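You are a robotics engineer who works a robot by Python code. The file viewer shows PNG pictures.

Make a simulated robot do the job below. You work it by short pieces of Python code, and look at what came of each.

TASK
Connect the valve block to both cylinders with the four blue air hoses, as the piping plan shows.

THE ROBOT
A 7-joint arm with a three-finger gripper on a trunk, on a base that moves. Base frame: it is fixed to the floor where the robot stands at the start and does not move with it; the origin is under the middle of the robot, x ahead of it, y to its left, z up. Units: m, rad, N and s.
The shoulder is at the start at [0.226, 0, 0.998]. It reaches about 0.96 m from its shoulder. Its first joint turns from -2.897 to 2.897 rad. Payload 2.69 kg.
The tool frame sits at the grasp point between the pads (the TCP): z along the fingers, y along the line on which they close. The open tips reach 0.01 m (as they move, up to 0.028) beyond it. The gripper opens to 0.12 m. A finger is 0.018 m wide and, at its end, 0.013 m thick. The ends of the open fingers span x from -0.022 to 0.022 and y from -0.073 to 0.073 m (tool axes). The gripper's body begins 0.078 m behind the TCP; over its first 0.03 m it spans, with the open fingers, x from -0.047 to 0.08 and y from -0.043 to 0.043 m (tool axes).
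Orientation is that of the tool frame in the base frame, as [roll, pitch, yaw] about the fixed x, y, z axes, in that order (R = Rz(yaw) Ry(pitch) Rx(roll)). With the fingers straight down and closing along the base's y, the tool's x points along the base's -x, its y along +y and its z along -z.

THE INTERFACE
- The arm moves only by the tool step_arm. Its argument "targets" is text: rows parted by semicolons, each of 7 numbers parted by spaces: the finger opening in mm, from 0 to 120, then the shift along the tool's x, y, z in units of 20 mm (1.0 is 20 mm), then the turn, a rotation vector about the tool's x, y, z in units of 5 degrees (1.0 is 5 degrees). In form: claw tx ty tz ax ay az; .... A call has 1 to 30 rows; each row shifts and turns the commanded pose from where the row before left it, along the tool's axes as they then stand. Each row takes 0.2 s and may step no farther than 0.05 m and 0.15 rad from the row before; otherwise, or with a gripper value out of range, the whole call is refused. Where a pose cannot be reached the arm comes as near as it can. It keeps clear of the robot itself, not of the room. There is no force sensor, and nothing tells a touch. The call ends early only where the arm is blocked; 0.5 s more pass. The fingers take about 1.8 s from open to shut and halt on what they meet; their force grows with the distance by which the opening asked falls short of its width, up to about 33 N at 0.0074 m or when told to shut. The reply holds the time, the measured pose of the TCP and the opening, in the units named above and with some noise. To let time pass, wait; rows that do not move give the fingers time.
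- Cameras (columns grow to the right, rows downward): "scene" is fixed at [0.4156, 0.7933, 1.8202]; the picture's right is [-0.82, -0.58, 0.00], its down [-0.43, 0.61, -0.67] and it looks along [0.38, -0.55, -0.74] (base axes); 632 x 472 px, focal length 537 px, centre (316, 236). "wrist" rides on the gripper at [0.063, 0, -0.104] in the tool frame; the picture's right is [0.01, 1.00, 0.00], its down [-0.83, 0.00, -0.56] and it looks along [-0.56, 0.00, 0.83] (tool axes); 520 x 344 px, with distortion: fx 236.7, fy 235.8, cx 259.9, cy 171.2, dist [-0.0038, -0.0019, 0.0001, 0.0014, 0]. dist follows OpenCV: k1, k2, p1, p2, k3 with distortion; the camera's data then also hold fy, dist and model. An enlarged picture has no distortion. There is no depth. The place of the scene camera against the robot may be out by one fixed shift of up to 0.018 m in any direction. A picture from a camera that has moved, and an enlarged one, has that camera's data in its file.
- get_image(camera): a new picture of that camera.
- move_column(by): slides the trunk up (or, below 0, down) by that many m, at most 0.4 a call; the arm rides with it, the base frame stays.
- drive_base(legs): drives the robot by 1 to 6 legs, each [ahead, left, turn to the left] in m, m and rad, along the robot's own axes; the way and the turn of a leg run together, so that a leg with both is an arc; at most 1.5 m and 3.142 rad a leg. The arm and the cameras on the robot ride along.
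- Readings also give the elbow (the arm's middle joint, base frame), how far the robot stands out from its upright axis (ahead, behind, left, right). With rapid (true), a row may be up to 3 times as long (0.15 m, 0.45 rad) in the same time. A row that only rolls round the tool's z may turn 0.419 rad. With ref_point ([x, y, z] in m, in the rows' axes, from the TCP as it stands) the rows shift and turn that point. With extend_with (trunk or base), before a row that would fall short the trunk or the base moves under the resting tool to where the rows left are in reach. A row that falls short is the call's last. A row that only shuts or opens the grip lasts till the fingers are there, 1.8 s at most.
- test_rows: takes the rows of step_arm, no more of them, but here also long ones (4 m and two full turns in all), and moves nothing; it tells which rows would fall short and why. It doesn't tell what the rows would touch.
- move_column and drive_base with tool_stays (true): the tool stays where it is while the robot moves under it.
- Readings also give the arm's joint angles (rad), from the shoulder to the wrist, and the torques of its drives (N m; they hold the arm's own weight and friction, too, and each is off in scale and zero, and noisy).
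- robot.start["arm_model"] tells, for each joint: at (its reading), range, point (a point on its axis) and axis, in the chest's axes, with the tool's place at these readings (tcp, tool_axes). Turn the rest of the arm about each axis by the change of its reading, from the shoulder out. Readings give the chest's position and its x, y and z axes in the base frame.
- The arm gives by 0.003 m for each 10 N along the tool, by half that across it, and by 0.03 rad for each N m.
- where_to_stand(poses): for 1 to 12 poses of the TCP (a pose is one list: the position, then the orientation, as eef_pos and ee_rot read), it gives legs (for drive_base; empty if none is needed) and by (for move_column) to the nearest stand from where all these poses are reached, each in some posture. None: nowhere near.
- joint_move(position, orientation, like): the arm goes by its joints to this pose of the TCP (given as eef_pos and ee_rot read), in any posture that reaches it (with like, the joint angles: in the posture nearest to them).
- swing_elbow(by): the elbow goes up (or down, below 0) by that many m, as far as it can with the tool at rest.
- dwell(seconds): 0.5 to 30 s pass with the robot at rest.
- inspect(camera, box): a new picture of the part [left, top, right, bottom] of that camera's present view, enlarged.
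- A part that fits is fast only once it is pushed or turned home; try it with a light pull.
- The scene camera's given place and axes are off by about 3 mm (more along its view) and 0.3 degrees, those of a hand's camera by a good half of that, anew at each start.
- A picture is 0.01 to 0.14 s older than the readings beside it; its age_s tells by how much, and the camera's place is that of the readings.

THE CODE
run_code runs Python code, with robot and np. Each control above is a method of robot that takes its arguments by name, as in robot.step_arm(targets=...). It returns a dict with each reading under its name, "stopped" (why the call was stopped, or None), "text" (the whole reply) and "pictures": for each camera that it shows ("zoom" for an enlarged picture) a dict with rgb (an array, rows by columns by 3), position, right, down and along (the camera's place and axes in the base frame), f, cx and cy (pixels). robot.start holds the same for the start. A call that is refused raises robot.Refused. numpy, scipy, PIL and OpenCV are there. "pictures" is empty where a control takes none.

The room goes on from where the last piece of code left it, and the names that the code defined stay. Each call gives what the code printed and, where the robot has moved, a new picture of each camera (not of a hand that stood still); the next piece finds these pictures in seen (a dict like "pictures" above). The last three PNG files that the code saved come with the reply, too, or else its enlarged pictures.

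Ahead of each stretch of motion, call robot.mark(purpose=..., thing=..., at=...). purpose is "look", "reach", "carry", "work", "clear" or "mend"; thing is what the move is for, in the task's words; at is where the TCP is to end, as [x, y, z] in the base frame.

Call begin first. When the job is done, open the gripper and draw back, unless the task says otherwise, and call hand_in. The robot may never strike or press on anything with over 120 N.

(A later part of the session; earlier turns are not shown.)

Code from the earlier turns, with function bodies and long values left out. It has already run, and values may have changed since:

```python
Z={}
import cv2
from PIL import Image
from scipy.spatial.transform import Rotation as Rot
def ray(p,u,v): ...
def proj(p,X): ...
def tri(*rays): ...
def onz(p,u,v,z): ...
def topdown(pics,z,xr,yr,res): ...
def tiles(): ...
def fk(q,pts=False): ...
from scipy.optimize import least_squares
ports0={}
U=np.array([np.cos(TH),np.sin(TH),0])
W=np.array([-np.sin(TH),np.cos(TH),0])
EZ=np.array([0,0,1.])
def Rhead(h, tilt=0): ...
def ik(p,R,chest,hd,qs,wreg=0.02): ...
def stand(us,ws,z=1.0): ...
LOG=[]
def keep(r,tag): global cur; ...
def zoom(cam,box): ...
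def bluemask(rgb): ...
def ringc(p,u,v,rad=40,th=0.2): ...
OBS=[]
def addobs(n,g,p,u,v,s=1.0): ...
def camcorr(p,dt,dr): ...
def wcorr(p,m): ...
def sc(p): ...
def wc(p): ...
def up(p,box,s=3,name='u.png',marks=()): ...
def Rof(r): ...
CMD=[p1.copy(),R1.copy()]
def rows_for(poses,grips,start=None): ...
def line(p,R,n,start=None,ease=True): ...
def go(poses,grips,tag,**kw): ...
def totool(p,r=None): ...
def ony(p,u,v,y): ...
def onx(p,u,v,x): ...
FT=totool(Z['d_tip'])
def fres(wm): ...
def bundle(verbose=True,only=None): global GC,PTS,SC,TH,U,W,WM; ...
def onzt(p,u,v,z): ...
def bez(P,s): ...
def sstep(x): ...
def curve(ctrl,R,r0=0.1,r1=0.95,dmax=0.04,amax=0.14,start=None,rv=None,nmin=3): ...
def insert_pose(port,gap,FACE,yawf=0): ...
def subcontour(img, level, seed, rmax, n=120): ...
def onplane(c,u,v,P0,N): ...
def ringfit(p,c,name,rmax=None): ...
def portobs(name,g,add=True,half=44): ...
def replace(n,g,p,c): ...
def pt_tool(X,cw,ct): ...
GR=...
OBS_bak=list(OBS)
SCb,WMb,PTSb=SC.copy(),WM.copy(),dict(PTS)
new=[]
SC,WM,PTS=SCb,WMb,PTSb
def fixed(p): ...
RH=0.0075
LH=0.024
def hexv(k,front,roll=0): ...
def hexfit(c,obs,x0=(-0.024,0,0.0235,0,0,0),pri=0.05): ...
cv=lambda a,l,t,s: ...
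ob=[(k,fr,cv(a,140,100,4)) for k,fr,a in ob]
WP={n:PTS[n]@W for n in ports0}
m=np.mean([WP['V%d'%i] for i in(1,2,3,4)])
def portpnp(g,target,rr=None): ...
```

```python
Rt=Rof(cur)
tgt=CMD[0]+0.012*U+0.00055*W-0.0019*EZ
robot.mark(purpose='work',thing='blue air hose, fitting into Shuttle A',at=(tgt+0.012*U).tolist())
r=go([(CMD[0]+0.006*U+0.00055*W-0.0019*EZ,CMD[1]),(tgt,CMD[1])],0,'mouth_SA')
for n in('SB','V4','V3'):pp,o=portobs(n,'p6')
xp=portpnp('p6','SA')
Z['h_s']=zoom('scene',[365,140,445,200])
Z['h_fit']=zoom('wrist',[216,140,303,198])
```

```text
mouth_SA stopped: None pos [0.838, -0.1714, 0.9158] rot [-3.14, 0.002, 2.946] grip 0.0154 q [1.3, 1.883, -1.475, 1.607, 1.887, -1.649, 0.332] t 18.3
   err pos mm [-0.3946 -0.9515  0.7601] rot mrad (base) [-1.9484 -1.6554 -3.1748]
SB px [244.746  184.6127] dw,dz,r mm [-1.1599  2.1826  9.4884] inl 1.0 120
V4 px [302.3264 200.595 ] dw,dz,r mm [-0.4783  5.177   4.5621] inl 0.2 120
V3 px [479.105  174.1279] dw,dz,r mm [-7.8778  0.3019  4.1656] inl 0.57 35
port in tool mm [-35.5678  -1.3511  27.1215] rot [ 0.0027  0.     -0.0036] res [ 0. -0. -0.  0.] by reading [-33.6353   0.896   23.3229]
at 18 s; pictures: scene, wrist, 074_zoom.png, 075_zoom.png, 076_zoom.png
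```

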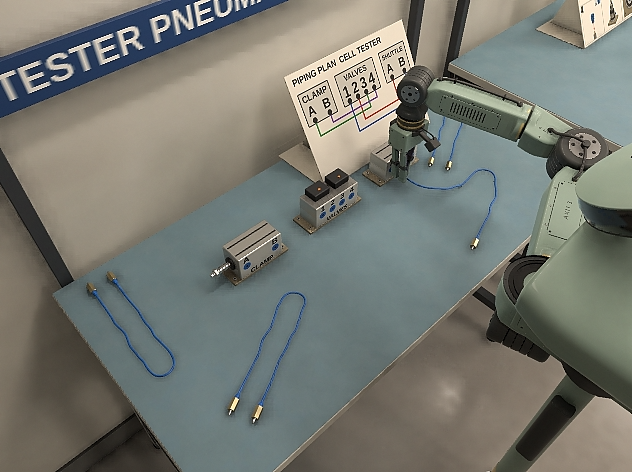

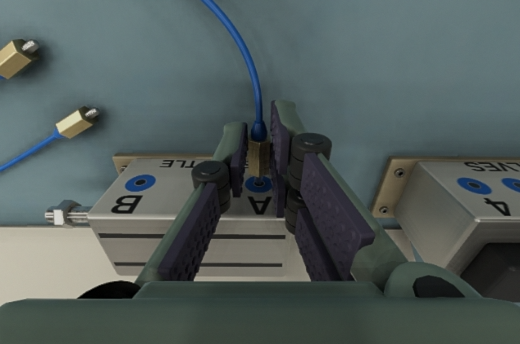

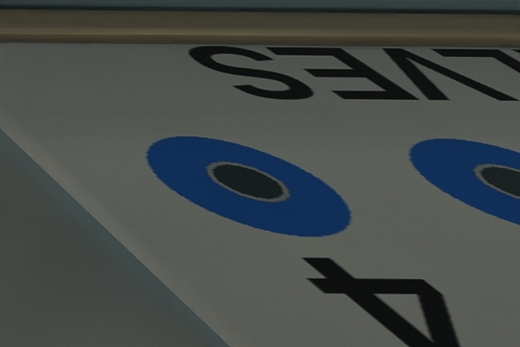

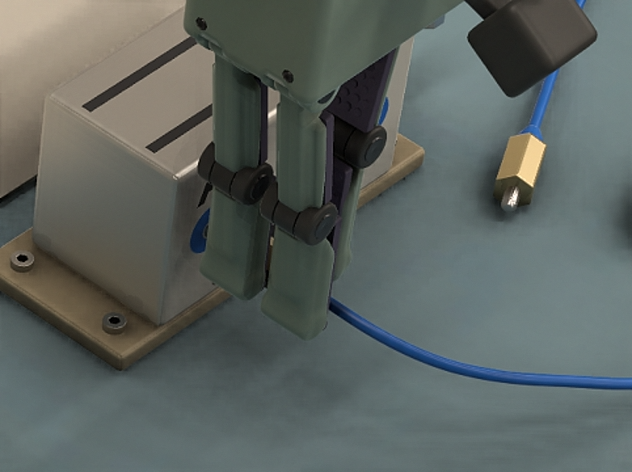

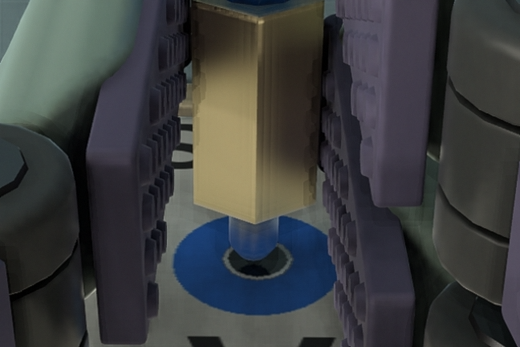

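```python
OBS[:]=[o for o in OBS if o[1]!='p6']
def ringfit(p,c,name,rmax=None,show=False):
    P0=PTS[name];b=cv2.GaussianBlur(bluemask(p['rgb']),(0,0),0.7)
    # rectify the port plane, then fit the ring's outer circle
    s=0.0001;n=200;g=(np.arange(-n,n+1))*s
    Wg,Zg=np.meshgrid(g,g);P=P0+Wg[...,None]*W+Zg[...,None]*EZ;d=P-c['position'];zz=d@c['along']
    u=(c['cx']+c['f']*(d@c['right'])/zz).astype(np.float32);v=(c['cy']+c.get('fy',c['f'])*(d@c['down'])/zz).astype(np.float32)
    im=cv2.remap(b.astype(np.float32),u,v,cv2.INTER_LINEAR,borderValue=-1)
    lev=0.4*np.percentile(im[80:-80,80:-80],90);m=np.where(im<-0.5,0,np.where(im>lev,1.,-0.5)).astype(np.float32)
    yy,xx=np.mgrid[-125:126,-125:126];rr=np.hypot(xx,yy);k=np.where((rr>48)&(rr<95),1.,0)-np.where((rr>98)&(rr<122),1.,0)
    sco=cv2.matchTemplate(m,k.astype(np.float32),cv2.TM_CCORR);j,i=np.unravel_index(sco.argmax(),sco.shape);cx,cy=i+125,j+125
    from scipy.ndimage import map_coordinates
    pts=[]
    for a in np.linspace(0,2*np.pi,120,endpoint=False):
        r_=np.arange(84,108,0.5);vv=map_coordinates(im,[cy+r_*np.sin(a),cx+r_*np.cos(a)],order=1)
        if vv.min()<-0.3:continue
        kk=np.where((vv[:-1]>lev)&(vv[1:]<=lev))[0]
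        if len(kk):
            kk=kk[0];t=r_[kk]+0.5*(vv[kk]-lev)/(vv[kk]-vv[kk+1]);pts.append([(cx+t*np.cos(a)-n)*s,(cy+t*np.sin(a)-n)*s])
    if len(pts)<30:return proj(c,P0),np.zeros(3),0,len(pts)
    xy=np.array(pts)
    sl=least_squares(lambda x:np.r_[(np.hypot(*(xy-x[:2]).T)-x[2])/0.0001],[(cx-n)*s,(cy-n)*s,0.0096],loss='cauchy',x_scale=0.001)
    X=P0+sl.x[0]*W+sl.x[1]*EZ;inl=np.sum(np.abs(sl.fun)<2.5)/120
    if not 0.009<sl.x[2]<0.0102:inl=0
    return proj(c,X),sl.x*1000,inl,len(xy)
for n in('SB','V4','V3','SA'):pp,o=portobs(n,'p6')
xp=portpnp('p6','SA');print(totool(pp)['position'],totool(pp)['along'])
```

```text
SB px [244.5824 184.5163] dw,dz,r mm [-1.1859  2.1647  9.4889] inl 1.0 120
V4 px [245.33   185.7254] dw,dz,r mm [-4.9348  2.4673  9.4067] inl 1.0 120
V3 px [514.9744 185.6553] dw,dz,r mm [-5.6641  2.4721  9.364 ] inl 0.5 61
SA px [240.4789 185.0979] dw,dz,r mm [-2.2498  2.2477  9.4608] inl 0.77 104
port in tool mm [-34.1131   0.2501  24.4946] rot [0.0023 0.     0.0027] res [ 0.1 -0.1  0.2 -0.1 -0.1  0.1 -0.1  0.2] by reading [-33.6353   0.896   23.3229]
[ 0.0618 -0.0012 -0.1059] [-0.5559  0.0024  0.8314]
at 18 s; pictures: 081_zoom.png, 083_zoom.png, 085_zoom.png
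```

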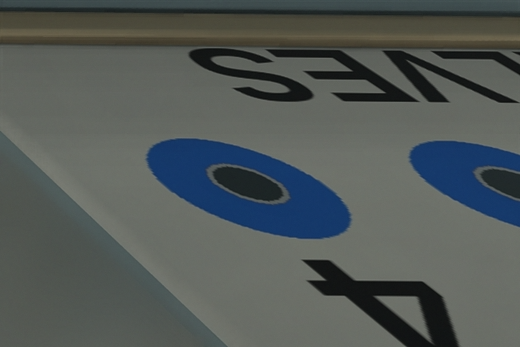

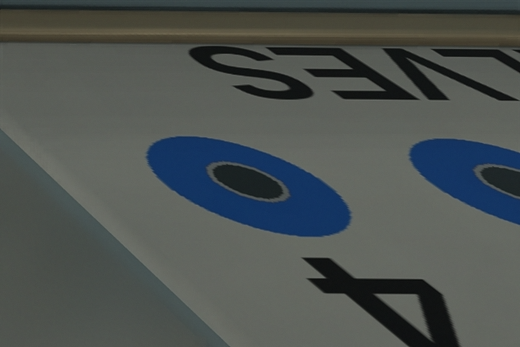

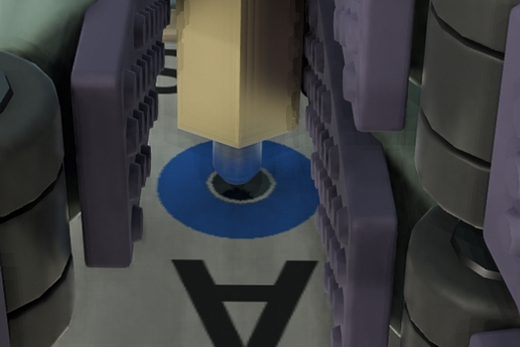

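```python
b0=CMD[0]+0.0004*W-0.0007*EZ;Rc=CMD[1]
SEAT=b0+0.0111*U
r=go([(b0+d*U,Rc) for d in(0.002,0.006,0.010,0.0125,0.014,0.014)],0,'push_SA');print(r['joint torques'],dict(LOG)['mouth_SA']['joint torques'])
for n in('SB','V4'):pp,o=portobs(n,'p7')
xp=portpnp('p7','SA')
Z['i_s']=zoom('scene',[365,140,445,200])
Z['i_fit']=zoom('wrist',[216,140,303,198])
```

```text
push_SA stopped: None pos [0.8489, -0.1721, 0.9151] rot [3.141, -0.007, 2.946] grip 0.0154 q [1.258, 1.876, -1.485, 1.557, 1.88, -1.665, 0.321] t 19.7
   err pos mm [-3.288   0.7784  0.7601] rot mrad (base) [ 1.9311  6.7544 -3.1753]
[-2.3, 17.89, 11.54, -3.66, -0.71, 2.35, 0.02] [0.38, 17.54, 10.27, -2.29, -0.18, 0.11, 0.05]
SB px [265.7913 174.9628] dw,dz,r mm [0.4002 0.3051 9.532 ] inl 1.0 120
V4 px [297.3359 174.2738] dw,dz,r mm [-1.5429  0.2468  9.4996] inl 1.0 120
port in tool mm [-23.2041  -0.5351  23.4148] rot [-0.001  -0.      0.0014] res [-0.  0.  0. -0.] by reading [-23.011   -0.5862  22.3961]
at 20 s; pictures: scene, wrist, 090_zoom.png, 091_zoom.png, 092_zoom.png
```

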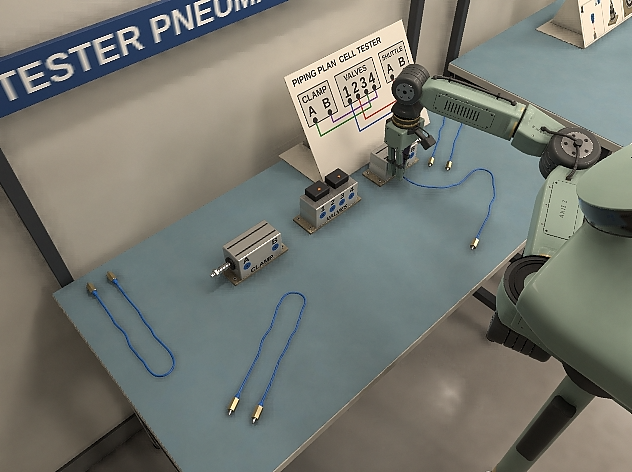

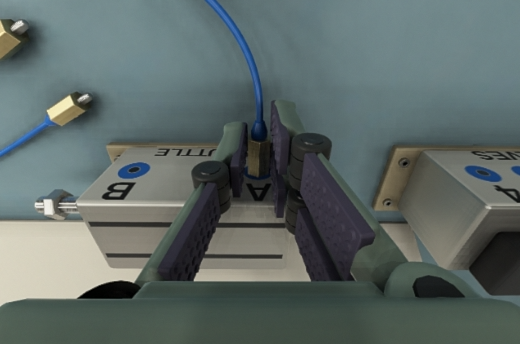

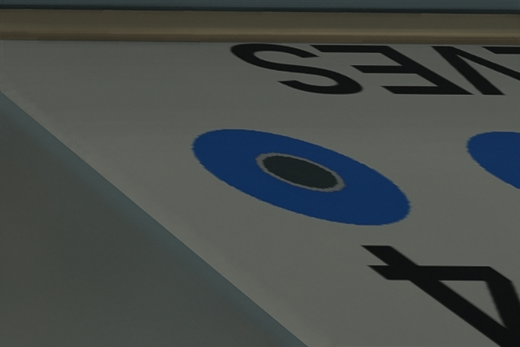

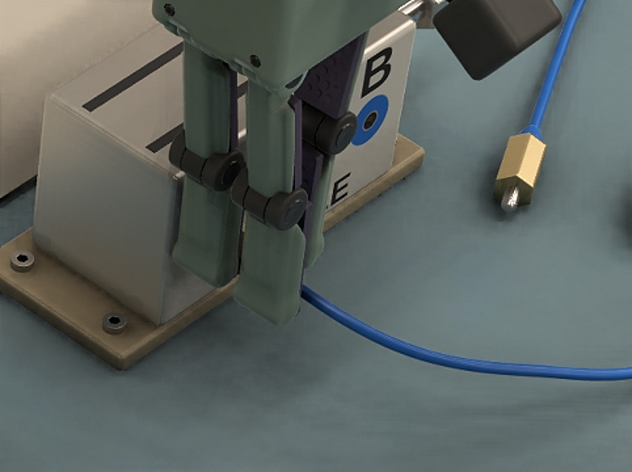

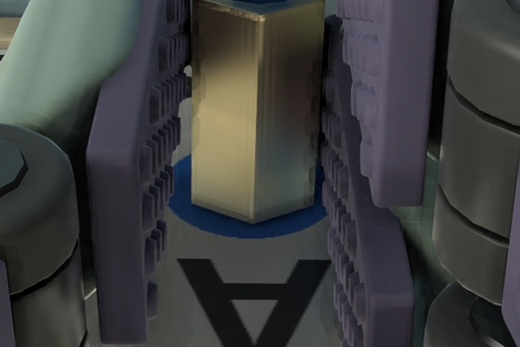

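```python
def force(r,r0):
    q=np.array(r['joint angles']);A=np.array(r['chest axes']).T;J=np.zeros((3,7));p0,R0=fk(q);e=np.array([-0.023,0,0.0235])
    for i in range(7):
        qq=q.copy();qq[i]+=1e-5;p,R=fk(qq);J[:,i]=A@((p+R@e)-(p0+R0@e))/1e-5
    dt=np.array(r['joint torques'])-np.array(r0['joint torques']);w=1/np.array([0.6,0.8,0.6,0.6,0.2,0.2,0.1])
    F=np.linalg.lstsq(J.T*w[:,None],dt*w,rcond=None)[0];return np.array([F@U,F@W,F[2]]).round(1)
FREE=dict(LOG)['mouth_SA'];print('push force (u,w,z)',force(cur,FREE))
r=go([(SEAT+d*U,Rc) for d in(0.0,-0.0022,-0.0022)],0,'pull_SA');print(r['joint torques'],force(r,FREE))
for n in('SB','V4'):pp,o=portobs(n,'p8')
xp=portpnp('p8','SA')
Z['j_fit']=zoom('wrist',[216,140,303,198])
```

```text
push force (u,w,z) [ 9.   0.8 -0.3]
pull_SA stopped: None pos [0.8487, -0.1721, 0.9147] rot [3.141, 0.007, 2.946] grip 0.0154 q [1.271, 1.874, -1.478, 1.573, 1.874, -1.653, 0.326] t 20.4
   err pos mm [ 1.5074 -0.2495  0.3601] rot mrad (base) [-0.768  -6.9829 -3.1711]
[0.05, 17.6, 10.17, -1.78, 0.34, -0.42, 0.05] [-2.5  1.3  0.4]
SB px [248.1918 162.7381] dw,dz,r mm [-2.5408 -2.0901  9.7735] inl 1.0 120
V4 px [297.4453 168.6788] dw,dz,r mm [-0.2122 -0.9104  9.6441] inl 1.0 120
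port in tool mm [-23.0998  -0.5806  23.3953] rot [-0.0013 -0.      0.002 ] res [-0.  0.  0. -0.] by reading [-22.8942  -0.5473  22.3175]
at 20 s; pictures: scene, wrist, 096_zoom.png, 098_zoom.png, 099_zoom.png
```

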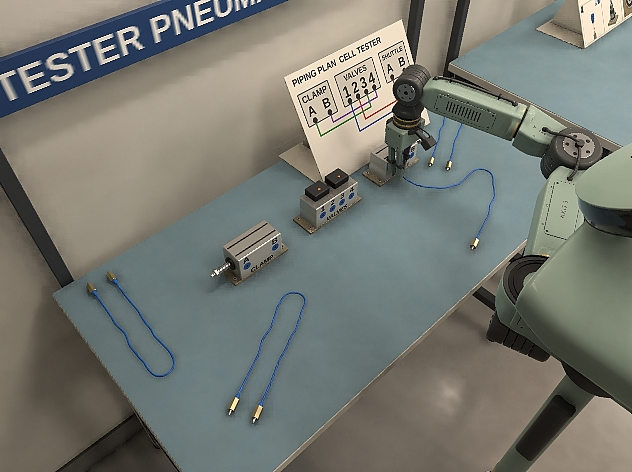

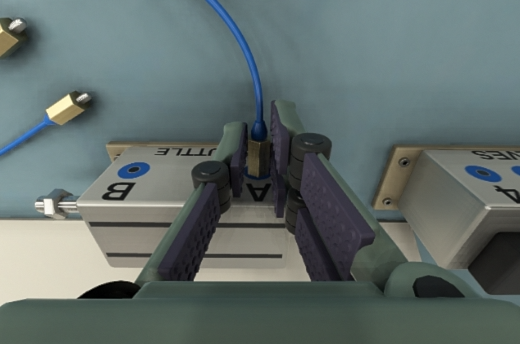

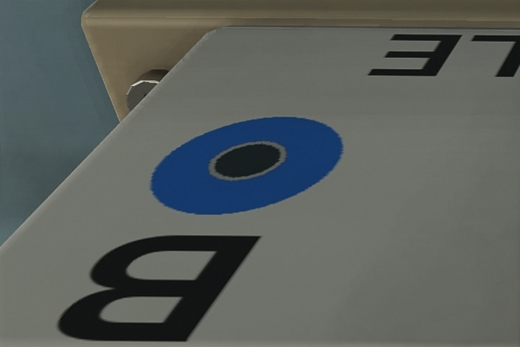

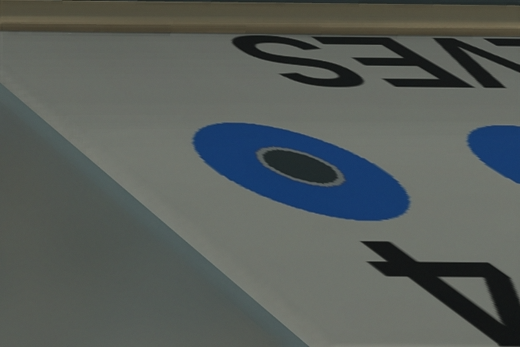

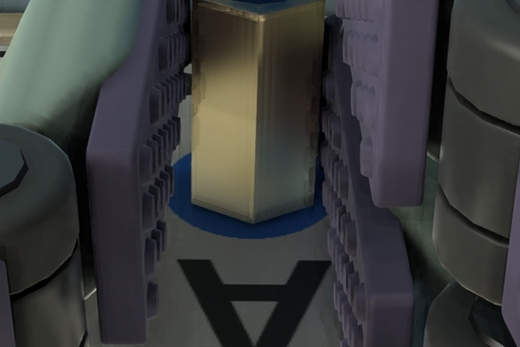

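```python
r=go([(SEAT+d*U,Rc) for d in(-0.004,-0.004)],0,'pull2_SA');print(r['joint torques'],force(r,FREE))
for n in('SB','V4'):pp,o=portobs(n,'p9')
xp=portpnp('p9','SA')
Z['k_h3']=zoom('wrist',[0,10,130,150])
Z['k_s']=zoom('scene',[440,210,510,262])
Z['j_fit']=zoom('wrist',[216,140,303,198])
```

```text
pull2_SA stopped: None pos [0.8497, -0.1723, 0.914] rot [-3.14, 0.012, 2.946] grip 0.0154 q [1.278, 1.874, -1.475, 1.583, 1.871, -1.648, 0.332] t 20.9
   err pos mm [ 4.2704 -0.8123 -0.3399] rot mrad (base) [ -3.8763 -11.4678  -3.1827]
[0.85, 17.27, 9.44, -0.36, 1.19, -1.9, 0.01] [-9.   2.6  0.6]
SB px [255.8884 164.6285] dw,dz,r mm [-1.5475 -1.6414  9.7004] inl 1.0 120
V4 px [298.3662 167.5581] dw,dz,r mm [-0.0934 -1.0844  9.6346] inl 1.0 120
port in tool mm [-23.3754  -0.6177  23.3514] rot [-0.0004 -0.      0.0007] res [-0.  0.  0. -0.] by reading [-21.771   -0.4976  21.7206]
at 21 s; pictures: scene, wrist, 106_zoom.png, 107_zoom.png, 108_zoom.png
```

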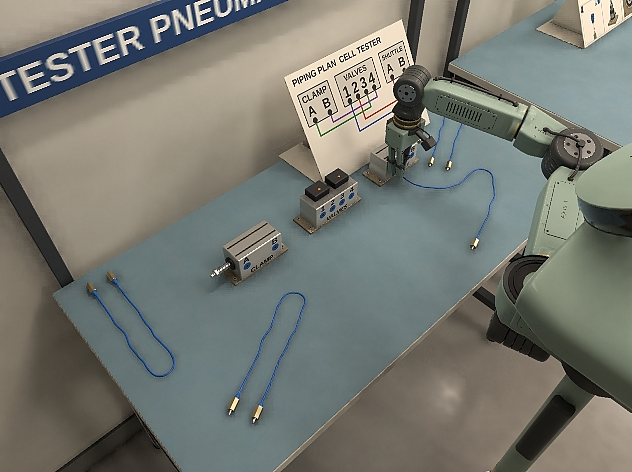

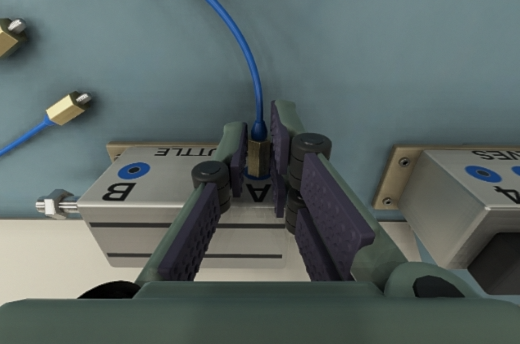

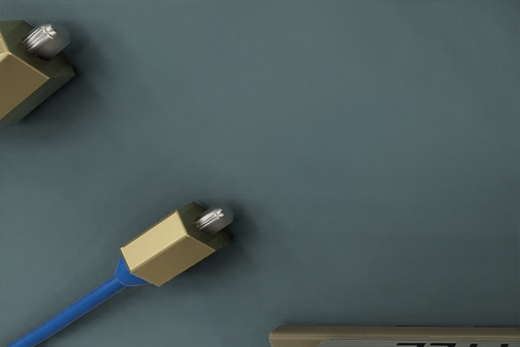

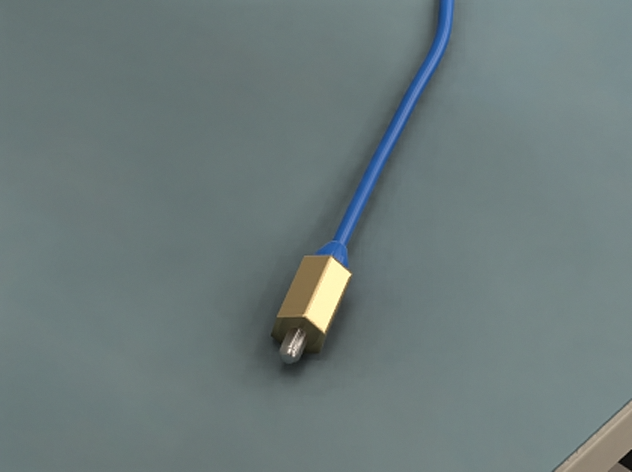

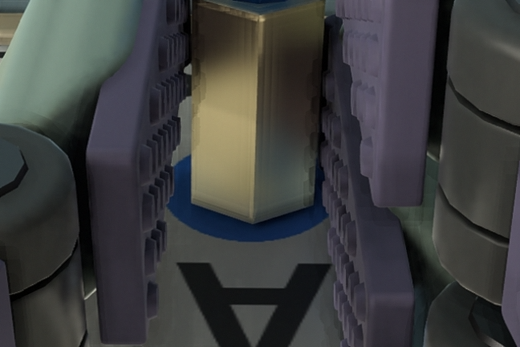

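```python
OBS[:]=[o for o in OBS if o[1] not in('p6','p7','p8','p9')]
ZR=0.5*(PTS['h4f_f'][2]+PTS['h4f_r'][2])
def fit_from_scene(p,rear,front):
    c=sc(p);A=onz(c,*rear,ZR);B=onz(c,*front,ZR);h=np.arctan2(*(B-A)[[1,0]]);f=np.array([np.cos(h),np.sin(h),0])
    F=(A+B)/2+0.012*f;print('front',F,'heading',np.degrees(h),'len',np.linalg.norm(B-A));return F,h
F,h=fit_from_scene(Z['k_s'],(330,255),(303,317))
ZG=0.8800
def graspat(F,h,z):
    g=F-0.0245*np.array([np.cos(h),np.sin(h),0]);g[2]=z;return g
g=graspat(F,h,ZG+0.018);Rg=Rhead(h)
robot.mark(purpose='clear',thing='blue air hose, fitting in Shuttle A',at=(SEAT-0.006*U+0.03*EZ).tolist())
rel=[(SEAT-0.001*U,Rc),(SEAT-0.001*U,Rc),(SEAT-0.001*U,Rc)]
path=curve([rel[-1][0]-0.005*U+0.075*EZ,g+0.09*EZ,g],Rg,r0=0.14,r1=0.9,start=rel[-1])
print(len(path),robot.test_rows(targets=rows_for(rel+path,[28]*(3+len(path))))['text'])
for p_,R_ in path[:6]:print((p_-SEAT)@U*1000,(p_-SEAT)@W*1000,(p_-SEAT)[2]*1000,np.degrees(Rot.from_matrix(Rc.T@R_).magnitude()))
```

```text
front [ 0.595  -0.0854  0.8642] heading 97.77226569019919 len 0.024127125147026248
18 every row is in reach
-6.121403663478657 0.17277198275739727 15.632200566403242 0.0
-23.57372263166787 0.8642761353087922 32.22765353108237 3.2272859299045433
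-40.41003599704558 1.551930564266668 40.6221831677519 10.633636525599654
-57.27526898800777 2.248033766553085 46.14938199274676 18.039987121294782
-74.11630832001548 2.947299075516063 49.879344697743136 25.44633771698988
-90.90458620383714 3.647164770064643 52.27236006149061 32.85268831268499
at 21 s; pictures: scene, wrist
```

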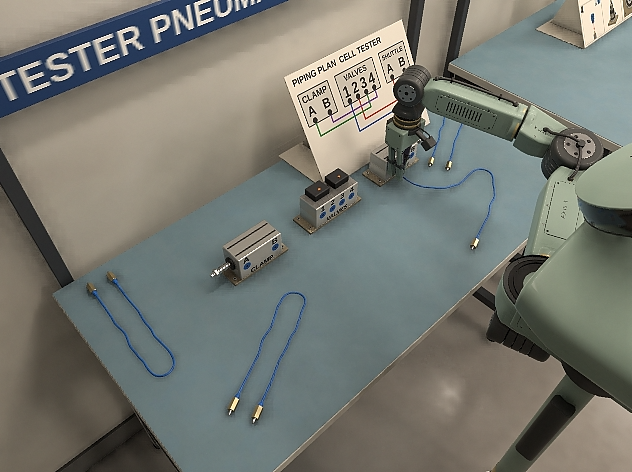

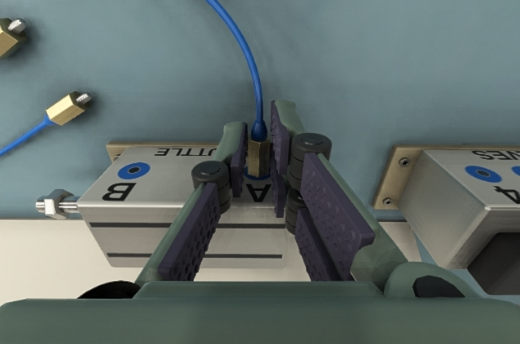

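```python
def release(name,op=28):
    robot.mark(purpose='clear',thing='blue air hose, fitting in '+name,at=(SEAT-0.001*U).tolist())
    r=go([(SEAT-0.001*U,Rc)]*2,[0,op],'rel_'+name)
    assert r['gripper_width']>op/1000-0.004
release('Shuttle A')
robot.mark(purpose='reach',thing='blue air hose (near right one), free fitting',at=graspat(F,h,ZG).tolist())
r=go(path,28,'pre_h4n')
Z['l_s']=zoom('scene',[365,140,445,200])
Z['l_fit']=zoom('wrist',[216,112,303,170])
```

```text
rel_Shuttle A stopped: None pos [0.8496, -0.172, 0.9141] rot [-3.14, -0.002, 2.946] grip 0.027 q [1.267, 1.874, -1.48, 1.571, 1.874, -1.658, 0.328] t 21.8
   err pos mm [ 1.232   0.0924 -0.2399] rot mrad (base) [-1.1772  2.2695 -3.1716]
pre_h4n stopped: None pos [0.5989, -0.1101, 0.8996] rot [-3.138, 0.001, -1.432] grip 0.0279 q [1.979, 1.733, -1.203, 2.347, 1.948, -1.709, -1.482] t 25.9
   err pos mm [ 0.5521 -0.3822  1.6   ] rot mrad (base) [ 1.4821 -3.4221  3.1429]
at 26 s; pictures: scene, wrist, 114_zoom.png, 115_zoom.png
```

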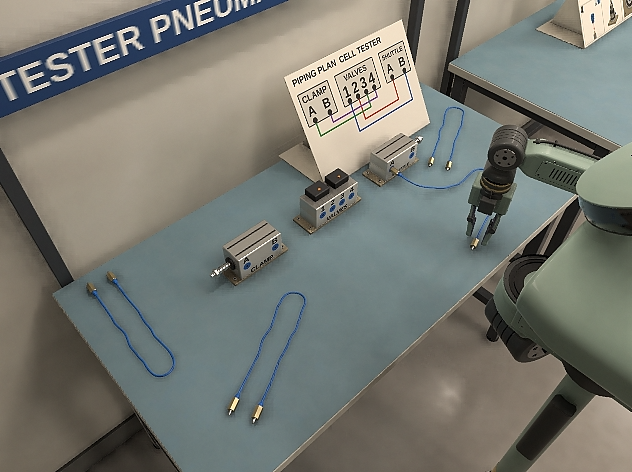

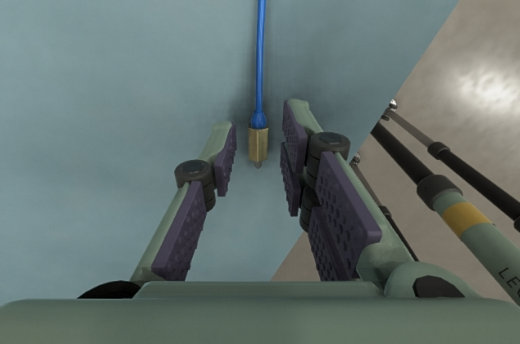

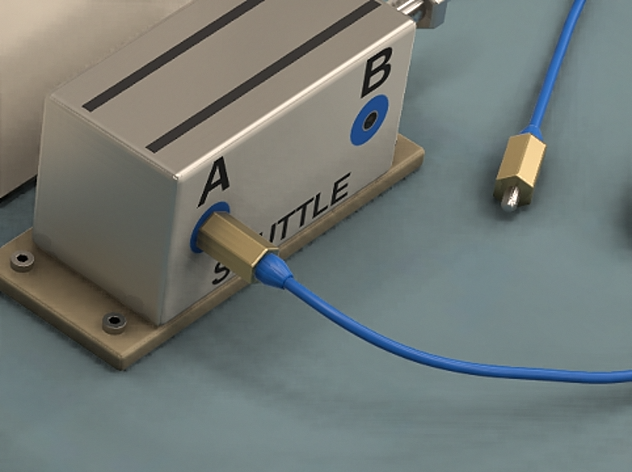

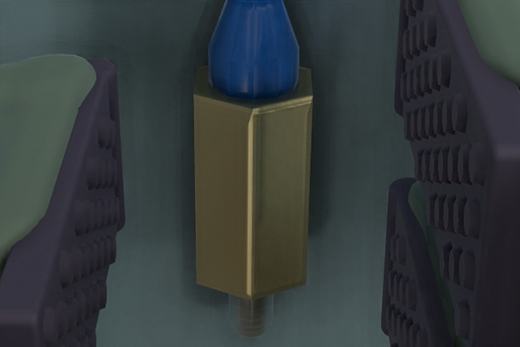

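```python
from scipy.ndimage import map_coordinates
def hexedges(x):
    R=Rot.from_rotvec(x[3:]).as_matrix();V=lambda k,fr:x[:3]+R@hexv(k,fr)
    return [(V(-1,0),V(-1,1),1),(V(1,0),V(1,1),1),(V(-1,1),V(0,1),1),(V(1,1),V(0,1),1),(V(-1,0),V(0,0),.3),(V(1,0),V(0,0),.3)]
def autohex(p,x0,pri=0.01,name='hex.png',zpri=None):
    c=fixed(p);a=cv2.GaussianBlur(p['rgb'].astype(np.float32),(0,0),0.8)
    ch=(a[...,0]-a[...,2])/(a.sum(-1)+40)
    x=np.array(x0,float)
    # coarse: slide the projected hex over the brass mask
    R=Rot.from_rotvec(x[3:]).as_matrix();pts=np.array([proj(c,x[:3]+R@hexv(k,fr)) for k,fr in[(-1,0),(0,0),(1,0),(1,1),(0,1),(-1,1)]])
    m=np.where(ch>0.06,1.,-1.).astype(np.float32);t=np.zeros(m.shape,np.float32);cv2.fillPoly(t,[pts.round().astype(np.int32)],1)
    best=max(((np.sum(np.roll(t,(dy,dx),(0,1))*m),dx,dy) for dx in range(-40,41,2) for dy in range(-40,41,2)))
    u0=proj(c,x[:3]);x[:3]=onz(c,u0[0]+best[1],u0[1]+best[2],x[2])
    for rng in(9,5,3,2.5):
        E=[]
        for ei,(A,B,w) in enumerate(hexedges(x)):
            a2,b2=proj(c,A),proj(c,B);d=(b2-a2)/np.linalg.norm(b2-a2);nr=np.array([-d[1],d[0]])
            for s in np.linspace(0.1,0.9,16 if ei<2 else 8):
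                q=a2+(b2-a2)*s;tt=np.arange(-rng,rng+.01,0.25)
                if not(3<q[1]<a.shape[0]-4):continue
                prof=np.array([np.mean([map_coordinates(im,[q[1]+tt*nr[1]+o*d[1],q[0]+tt*nr[0]+o*d[0]],order=1,mode='nearest') for o in(-1.5,0,1.5)],0) for im in(a[...,0],a[...,1],a[...,2],ch*400)])
                gr=np.linalg.norm(np.gradient(prof,axis=1),axis=0);k=gr.argmax()
                if 0<k<len(tt)-1:E.append((ei,q+nr*tt[k],w))
        def res(y):
            ed=[(proj(c,A),proj(c,B)) for A,B,w in hexedges(y)];r=[]
            for ei,q,w in E:
                a2,b2=ed[ei];d=(b2-a2)/np.linalg.norm(b2-a2);r.append(w*(d[0]*(q-a2)[1]-d[1]*(q-a2)[0])/0.5)
            return np.r_[r,(y[4]-0.003)/pri,y[3]/0.15,(y[2]-x0[2])/(zpri or 0.01)]
        s=least_squares(res,x,loss='soft_l1',x_scale=[1e-3]*3+[1e-2]*3);x=s.x
    im=cv2.resize(np.ascontiguousarray(p['rgb']),None,fx=2,fy=2,interpolation=cv2.INTER_CUBIC)
    for A,B,w in hexedges(x):
        a2,b2=[((proj(c,P)+.5)*2-.5)*16 for P in(A,B)];cv2.line(im,tuple(a2.astype(int)),tuple(b2.astype(int)),(255,0,0),1,cv2.LINE_AA,4)
    if name:Image.fromarray(im).save(name)
    print('hex face mm',x[:3]*1000,'rot deg',np.degrees(x[3:]),'n',len(E),'med res',np.median(np.abs(s.fun)).round(2));return x
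_=autohex(Z['g_fit'],[-0.024,0,0.0235,0,0,0],name='hex0.png')
_=autohex(Z['e_tip'],[-0.024,0,0.0235,0,0,0],name=None)
xh=autohex(Z['l_fit'],[-0.024,0,0.042,0,0,0],pri=0.003)
```

```text
hex face mm [-22.5456  -0.1046  22.9854] rot deg [0.9031 0.1157 0.6303] n 63 med res 0.48
hex face mm [-23.1014  -0.6876  23.2722] rot deg [ 0.8886 -0.1139 -0.0525] n 62 med res 0.3
hex face mm [-23.5845  -0.5362  42.7579] rot deg [0.6389 0.1037 0.554 ] n 64 med res 0.16
at 26 s; pictures: hex0.png, hex.png
```

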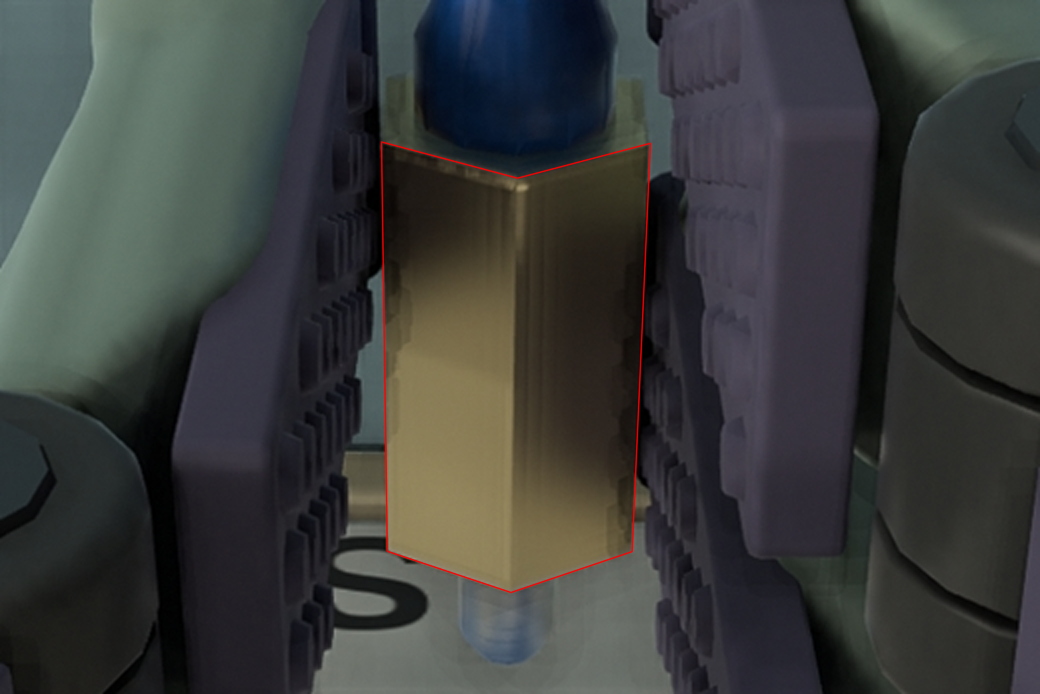

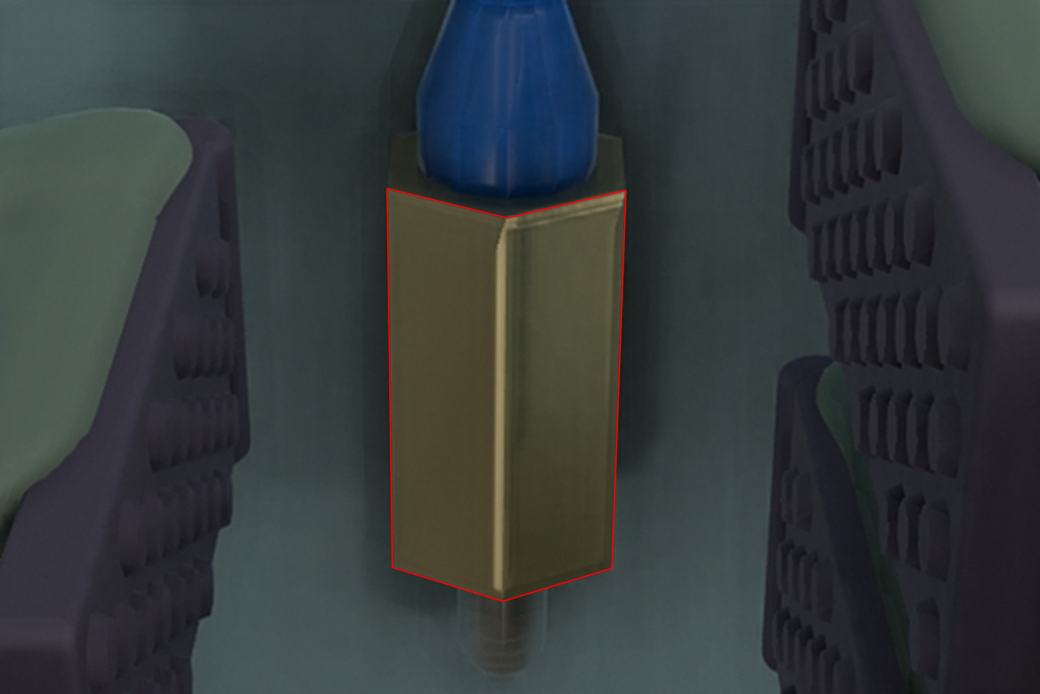

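```python
WANT=np.array([-0.0238,-0.0002,0.0235])
def grasp(xh,tag,op=28):
    Rt=Rof(cur);dy=xh[5]-0.002
    Rn=CMD[1]@Rot.from_rotvec([0,0,dy if abs(dy)>0.012 else 0]).as_matrix();dR=CMD[1].T@Rn
    tgt=CMD[0]+Rt@(xh[:3]-dR@WANT)
    mid=tgt.copy();mid[2]=CMD[0][2]+0.55*(tgt[2]-CMD[0][2]);m2=tgt+0.002*EZ
    r=go([(mid,Rn),(m2,Rn),(tgt,Rn),(tgt,Rn),(tgt,Rn)],[op,op,op,op,0],'grasp_'+tag)
    p=zoom('wrist',[216,128,303,186]);return autohex(p,[-0.0238,0,0.0235,0,0,0.005],zpri=0.0005)
xf=grasp(xh,'h4n')
```

```text
grasp_h4n stopped: None pos [0.5985, -0.1084, 0.8788] rot [-3.14, 0.001, -1.432] grip 0.0149 q [1.984, 1.717, -1.253, 2.372, 1.902, -1.679, -1.478] t 27.7
   err pos mm [-0.2766  1.4561  0.0568] rot mrad (base) [ 1.2085 -1.4409  3.1439]
hex face mm [-22.7319  -0.1534  21.7836] rot deg [ 0.8894 -0.1862  0.654 ] n 64 med res 0.43
at 28 s; pictures: scene, wrist, hex.png
```

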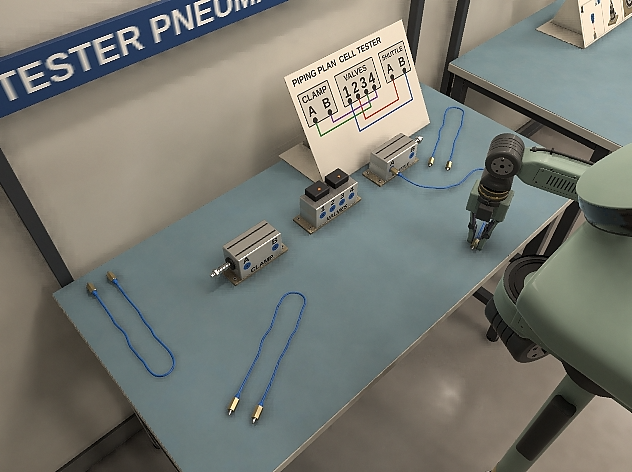

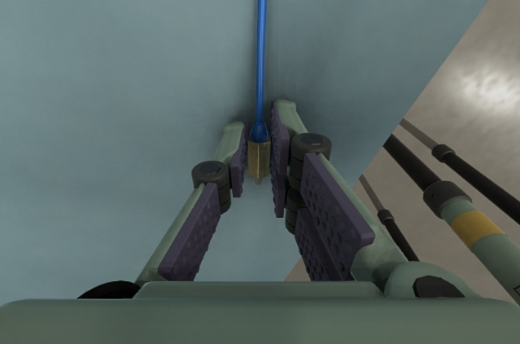

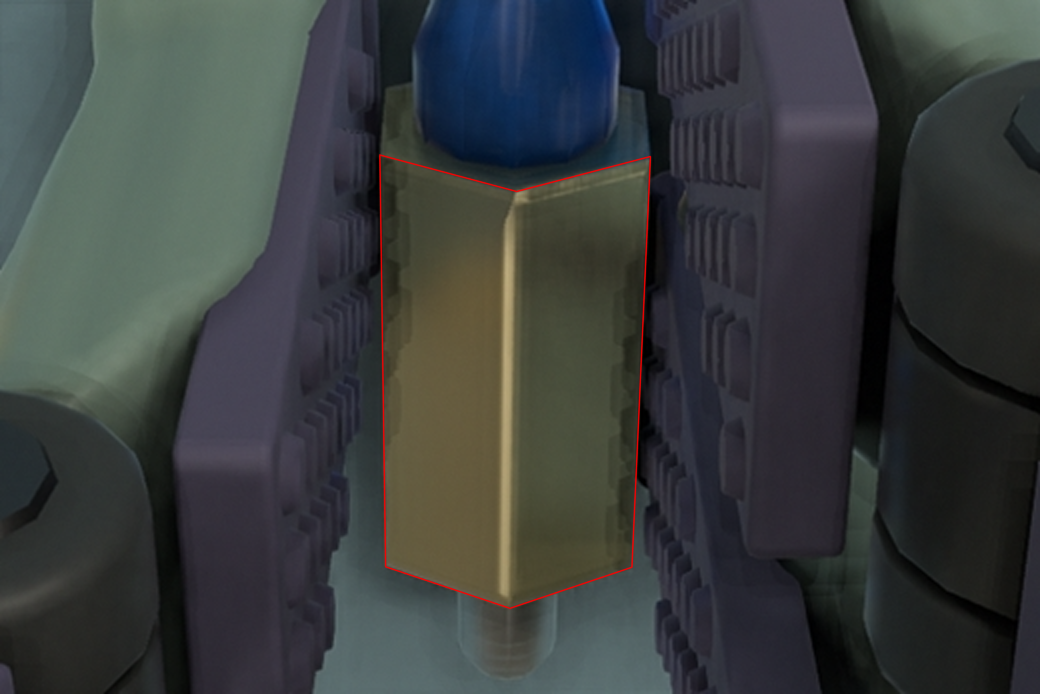

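```python
HB=np.array([-0.00055,-0.0002,0.00045])  # in-hand fit vs. seated port, from Shuttle A
def carry(port,xf,ctrl=None,lift=0.07,back=0.07,up_=0.03,label='',dry=False,r0=0.12,r1=0.95,rv=None):
    face=xf[:3]+HB;pi,Ri=insert_pose(PTS[port],0.019,face,-xf[5]);pi=pi-0.001*EZ
    path=curve([CMD[0]+[0,0,lift]]+(ctrl or [])+[pi-back*U+[0,0,up_],pi],Ri,r0=r0,r1=r1,rv=rv)
    t=robot.test_rows(targets=rows_for(path,[0]*len(path)));print(len(path),t['text'])
    if dry or 'every row' not in t['text']:return path
    robot.mark(purpose='carry',thing='blue air hose, fitting to '+label,at=pi.tolist())
    return go(path,0,'pre_'+port)
GN=[10]
def measure(port,others=None):
    g='q%d'%GN[0];GN[0]+=1
    wp=robot.get_image(camera='wrist')['pictures']['wrist']
    for n in (others or [n for n in WP if n!=port])+[port]:
        uv=proj(wc(wp),PTS[n])
        if 5<uv[0]<515 and 5<uv[1]<280:
            l=np.clip(uv[0]-44,0,520-88);t=np.clip(uv[1]-29,0,344-58)
            p=zoom('wrist',[l,t,l+88,t+58]);o=ringfit(p,wc(p),n)
            ok=o[2]>0.45 and np.hypot(*o[1][:2])<7.5;print(' ',n,o[1].round(2),round(o[2],2),'used' if ok else '')
            if ok:addobs(n,g,p,*o[0],1.0)
    x=portpnp(g,port);OBS[:]=[o for o in OBS if o[1]!=g];return x
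r=carry('V2',xf,label='valve port 2')
xp=measure('V2')
Z['m_fit']=zoom('wrist',[216,128,303,186]);xf2=autohex(Z['m_fit'],xf,zpri=0.0005)
Z['m_port']=zoom('wrist',[205,140,315,213])
Image.fromarray(Z['m_port']['rgb']).save('port.png')
```

```text
17 every row is in reach
pre_V2 stopped: None pos [0.8725, 0.0403, 0.9135] rot [-3.139, 0.003, 2.945] grip 0.0149 q [1.018, 1.888, -1.412, 1.85, 1.915, -1.63, 0.864] t 31.6
   err pos mm [ 0.0496  1.6743 -0.3014] rot mrad (base) [-3.1225 -2.4437 -5.0718]
  V1 [ 6.11 -5.07  9.86] 0.14 
  V3 [-1.79 -6.75  9.61] 0.18 
  V4 [-0.25 -0.03  9.61] 1.0 used
  CB [-0.9   0.58  9.52] 0.65 used
  V2 [-0.44  0.06  9.6 ] 1.0 used
port in tool mm [-43.7408  -2.5112  21.902 ] rot [-0.0011 -0.      0.0026] res [ 0.  -0.1  0.  -0.  -0.   0.1] by reading [-42.4984  -1.9531  21.0649]
hex face mm [-19.3972   0.3911  17.707 ] rot deg [-1.1822  3.3752 -1.1998] n 52 med res 1.27
at 32 s; pictures: scene, wrist, hex.png, port.png
```

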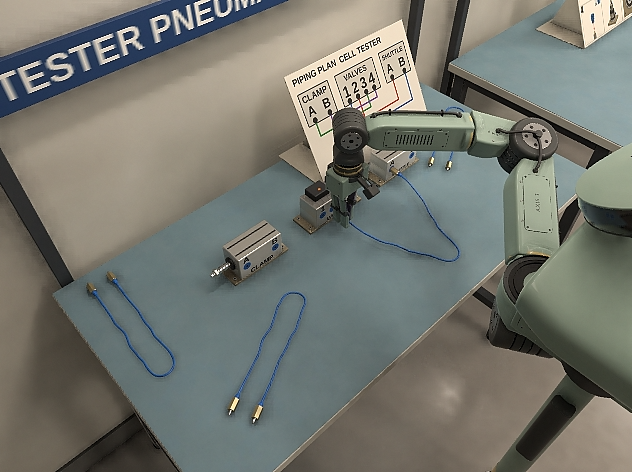

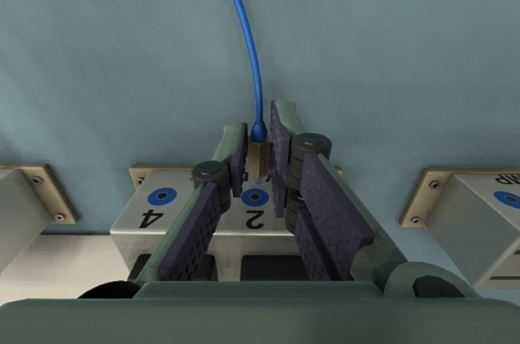

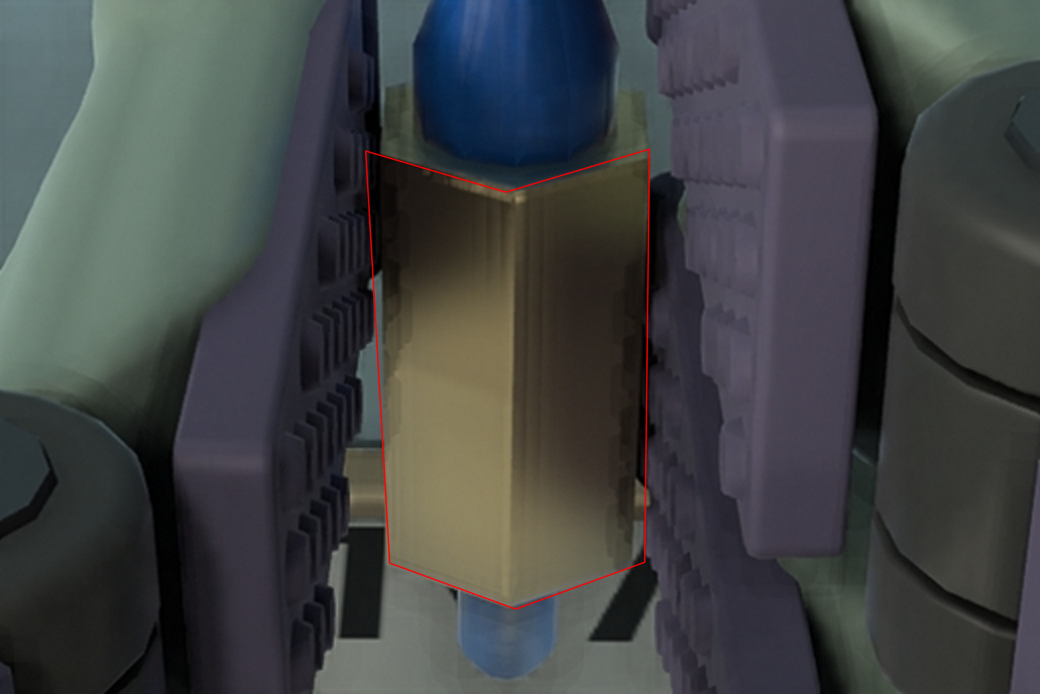

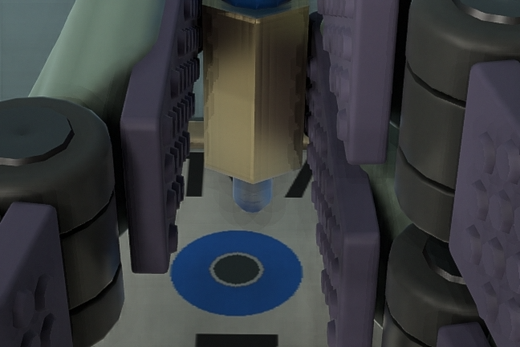

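```python
def offs(xp,xf):
    Rt=Rof(cur);Rp=Rot.from_rotvec(xp[3:]).as_matrix();D=Rt@Rp.T@(xp[:3]-(xf[:3]+HB))
    o=np.array([D@U,D@W,D[2]]);a=Rt@Rp.T@Rot.from_rotvec(xf[3:]).apply([-1,0,0])
    print('gap,left,up mm',o*1000,'axis yaw,pitch deg',np.degrees([a@W,a[2]]));return o
def showhex(x,name='hex.png',box=[216,128,303,186]):
    p=zoom('wrist',box);c=fixed(p);im=cv2.resize(np.ascontiguousarray(p['rgb']),None,fx=1.5,fy=1.5,interpolation=cv2.INTER_CUBIC)
    for A,B,w in hexedges(x):
        a2,b2=[((proj(c,P)+.5)*1.5-.5)*16 for P in(A,B)];cv2.line(im,tuple(a2.astype(int)),tuple(b2.astype(int)),(255,0,0),1,cv2.LINE_AA,4)
    Image.fromarray(im).save(name)
o=offs(xp,xf);Rc=CMD[1]
b0=CMD[0]+o[1]*0.85*W+o[2]*EZ
robot.mark(purpose='work',thing='blue air hose, fitting into valve port 2',at=(b0+o[0]*U).tolist())
r=go([(b0+0.004*U,Rc),(b0+(o[0]-0.0115)*U,Rc)],0,'mouth_V2')
xp=measure('V2',['V4','CB']);o=offs(xp,xf);showhex(xf,box=[216,138,303,196])
```

```text
gap,left,up mm [20.4764 -1.9728  0.4008] axis yaw,pitch deg [-0.1377  0.365 ]
mouth_V2 stopped: None pos [0.8796, 0.0372, 0.9131] rot [-3.14, 0.0, 2.948] grip 0.0149 q [1.004, 1.883, -1.419, 1.817, 1.909, -1.637, 0.843] t 32.2
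   err pos mm [-1.3046  2.026  -1.1022] rot mrad (base) [-1.5632  0.3048 -2.068 ]
  V4 [-1.02 -2.05  9.66] 1.0 used
  V2 [-0.91 -1.96  9.64] 0.85 used
port in tool mm [-35.4692  -0.0685  22.1025] rot [-0.0007 -0.      0.0009] res [-0.  0.  0. -0.] by reading [-34.9914  -0.4266  20.5329]
gap,left,up mm [12.1838  0.4102  0.1303] axis yaw,pitch deg [-0.0646  0.1923]
at 32 s; pictures: scene, wrist, hex.png
```

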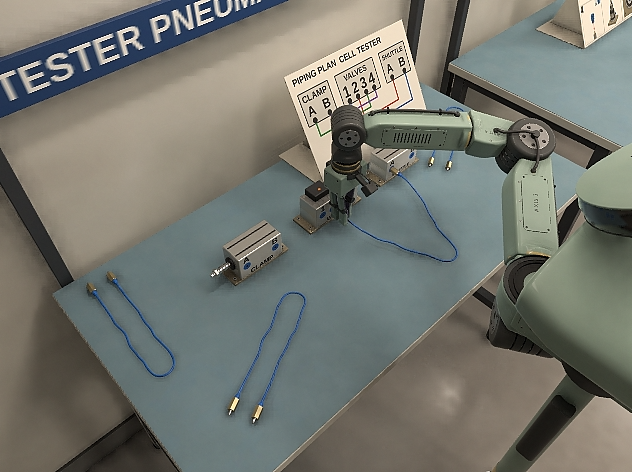

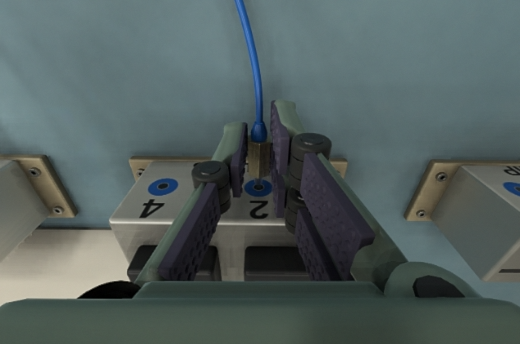

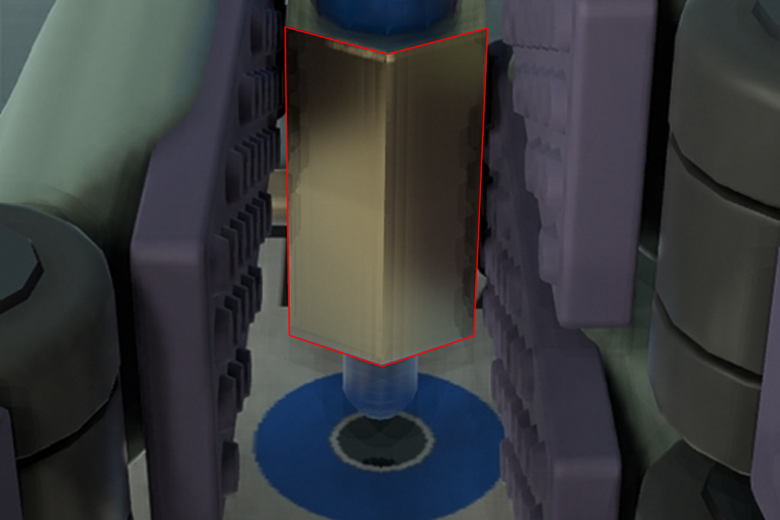

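```python
def pushpull(port,o,others,over=0.0033,pull=0.0037,k=0.7):
    global SEAT,Rc,FREE
    FREE=cur;Rc=CMD[1];b0=CMD[0]+k*o[1]*W+k*o[2]*EZ;SEAT=b0+o[0]*U
    ds=[d for d in(-0.0145,) if o[0]>0.0155]+[-0.0105,-0.006,-0.002,0.001,over,over,over,0.0,-pull,-pull]
    r=go([(SEAT+d*U,Rc) for d in ds],0,'pushpull_'+port);print('force u,w,z',force(r,FREE))
    xp=measure(port,others);offs(xp,xf);showhex(xf,box=[216,138,303,196])
pushpull('V2',o,['V4','CB'])
Z['n_s']=zoom('scene',[405,95,505,180])
Image.fromarray(Z['n_s']['rgb']).save('s.png')
```

```text
pushpull_V2 stopped: None pos [0.8921, 0.0337, 0.9132] rot [3.14, 0.008, 2.95] grip 0.0154 q [0.984, 1.874, -1.422, 1.782, 1.894, -1.639, 0.826] t 34.3
   err pos mm [ 2.8278 -0.0454 -1.0935] rot mrad (base) [ 0.0404 -8.1569 -0.0616]
force u,w,z [-9.2 -2.5  3.6]
  V4 [-0.44 -0.89  9.62] 1.0 used
  V2 [-0.57 -0.69  9.55] 0.47 used
port in tool mm [-23.2039  -0.3217  21.9455] rot [-0.0016 -0.      0.0023] res [-0.  0.  0. -0.] by reading [-21.8869   0.4933  20.8087]
gap,left,up mm [-0.0807  0.0306  0.2874] axis yaw,pitch deg [0.1303 0.6484]
at 34 s; pictures: scene, wrist, hex.png, s.png
```

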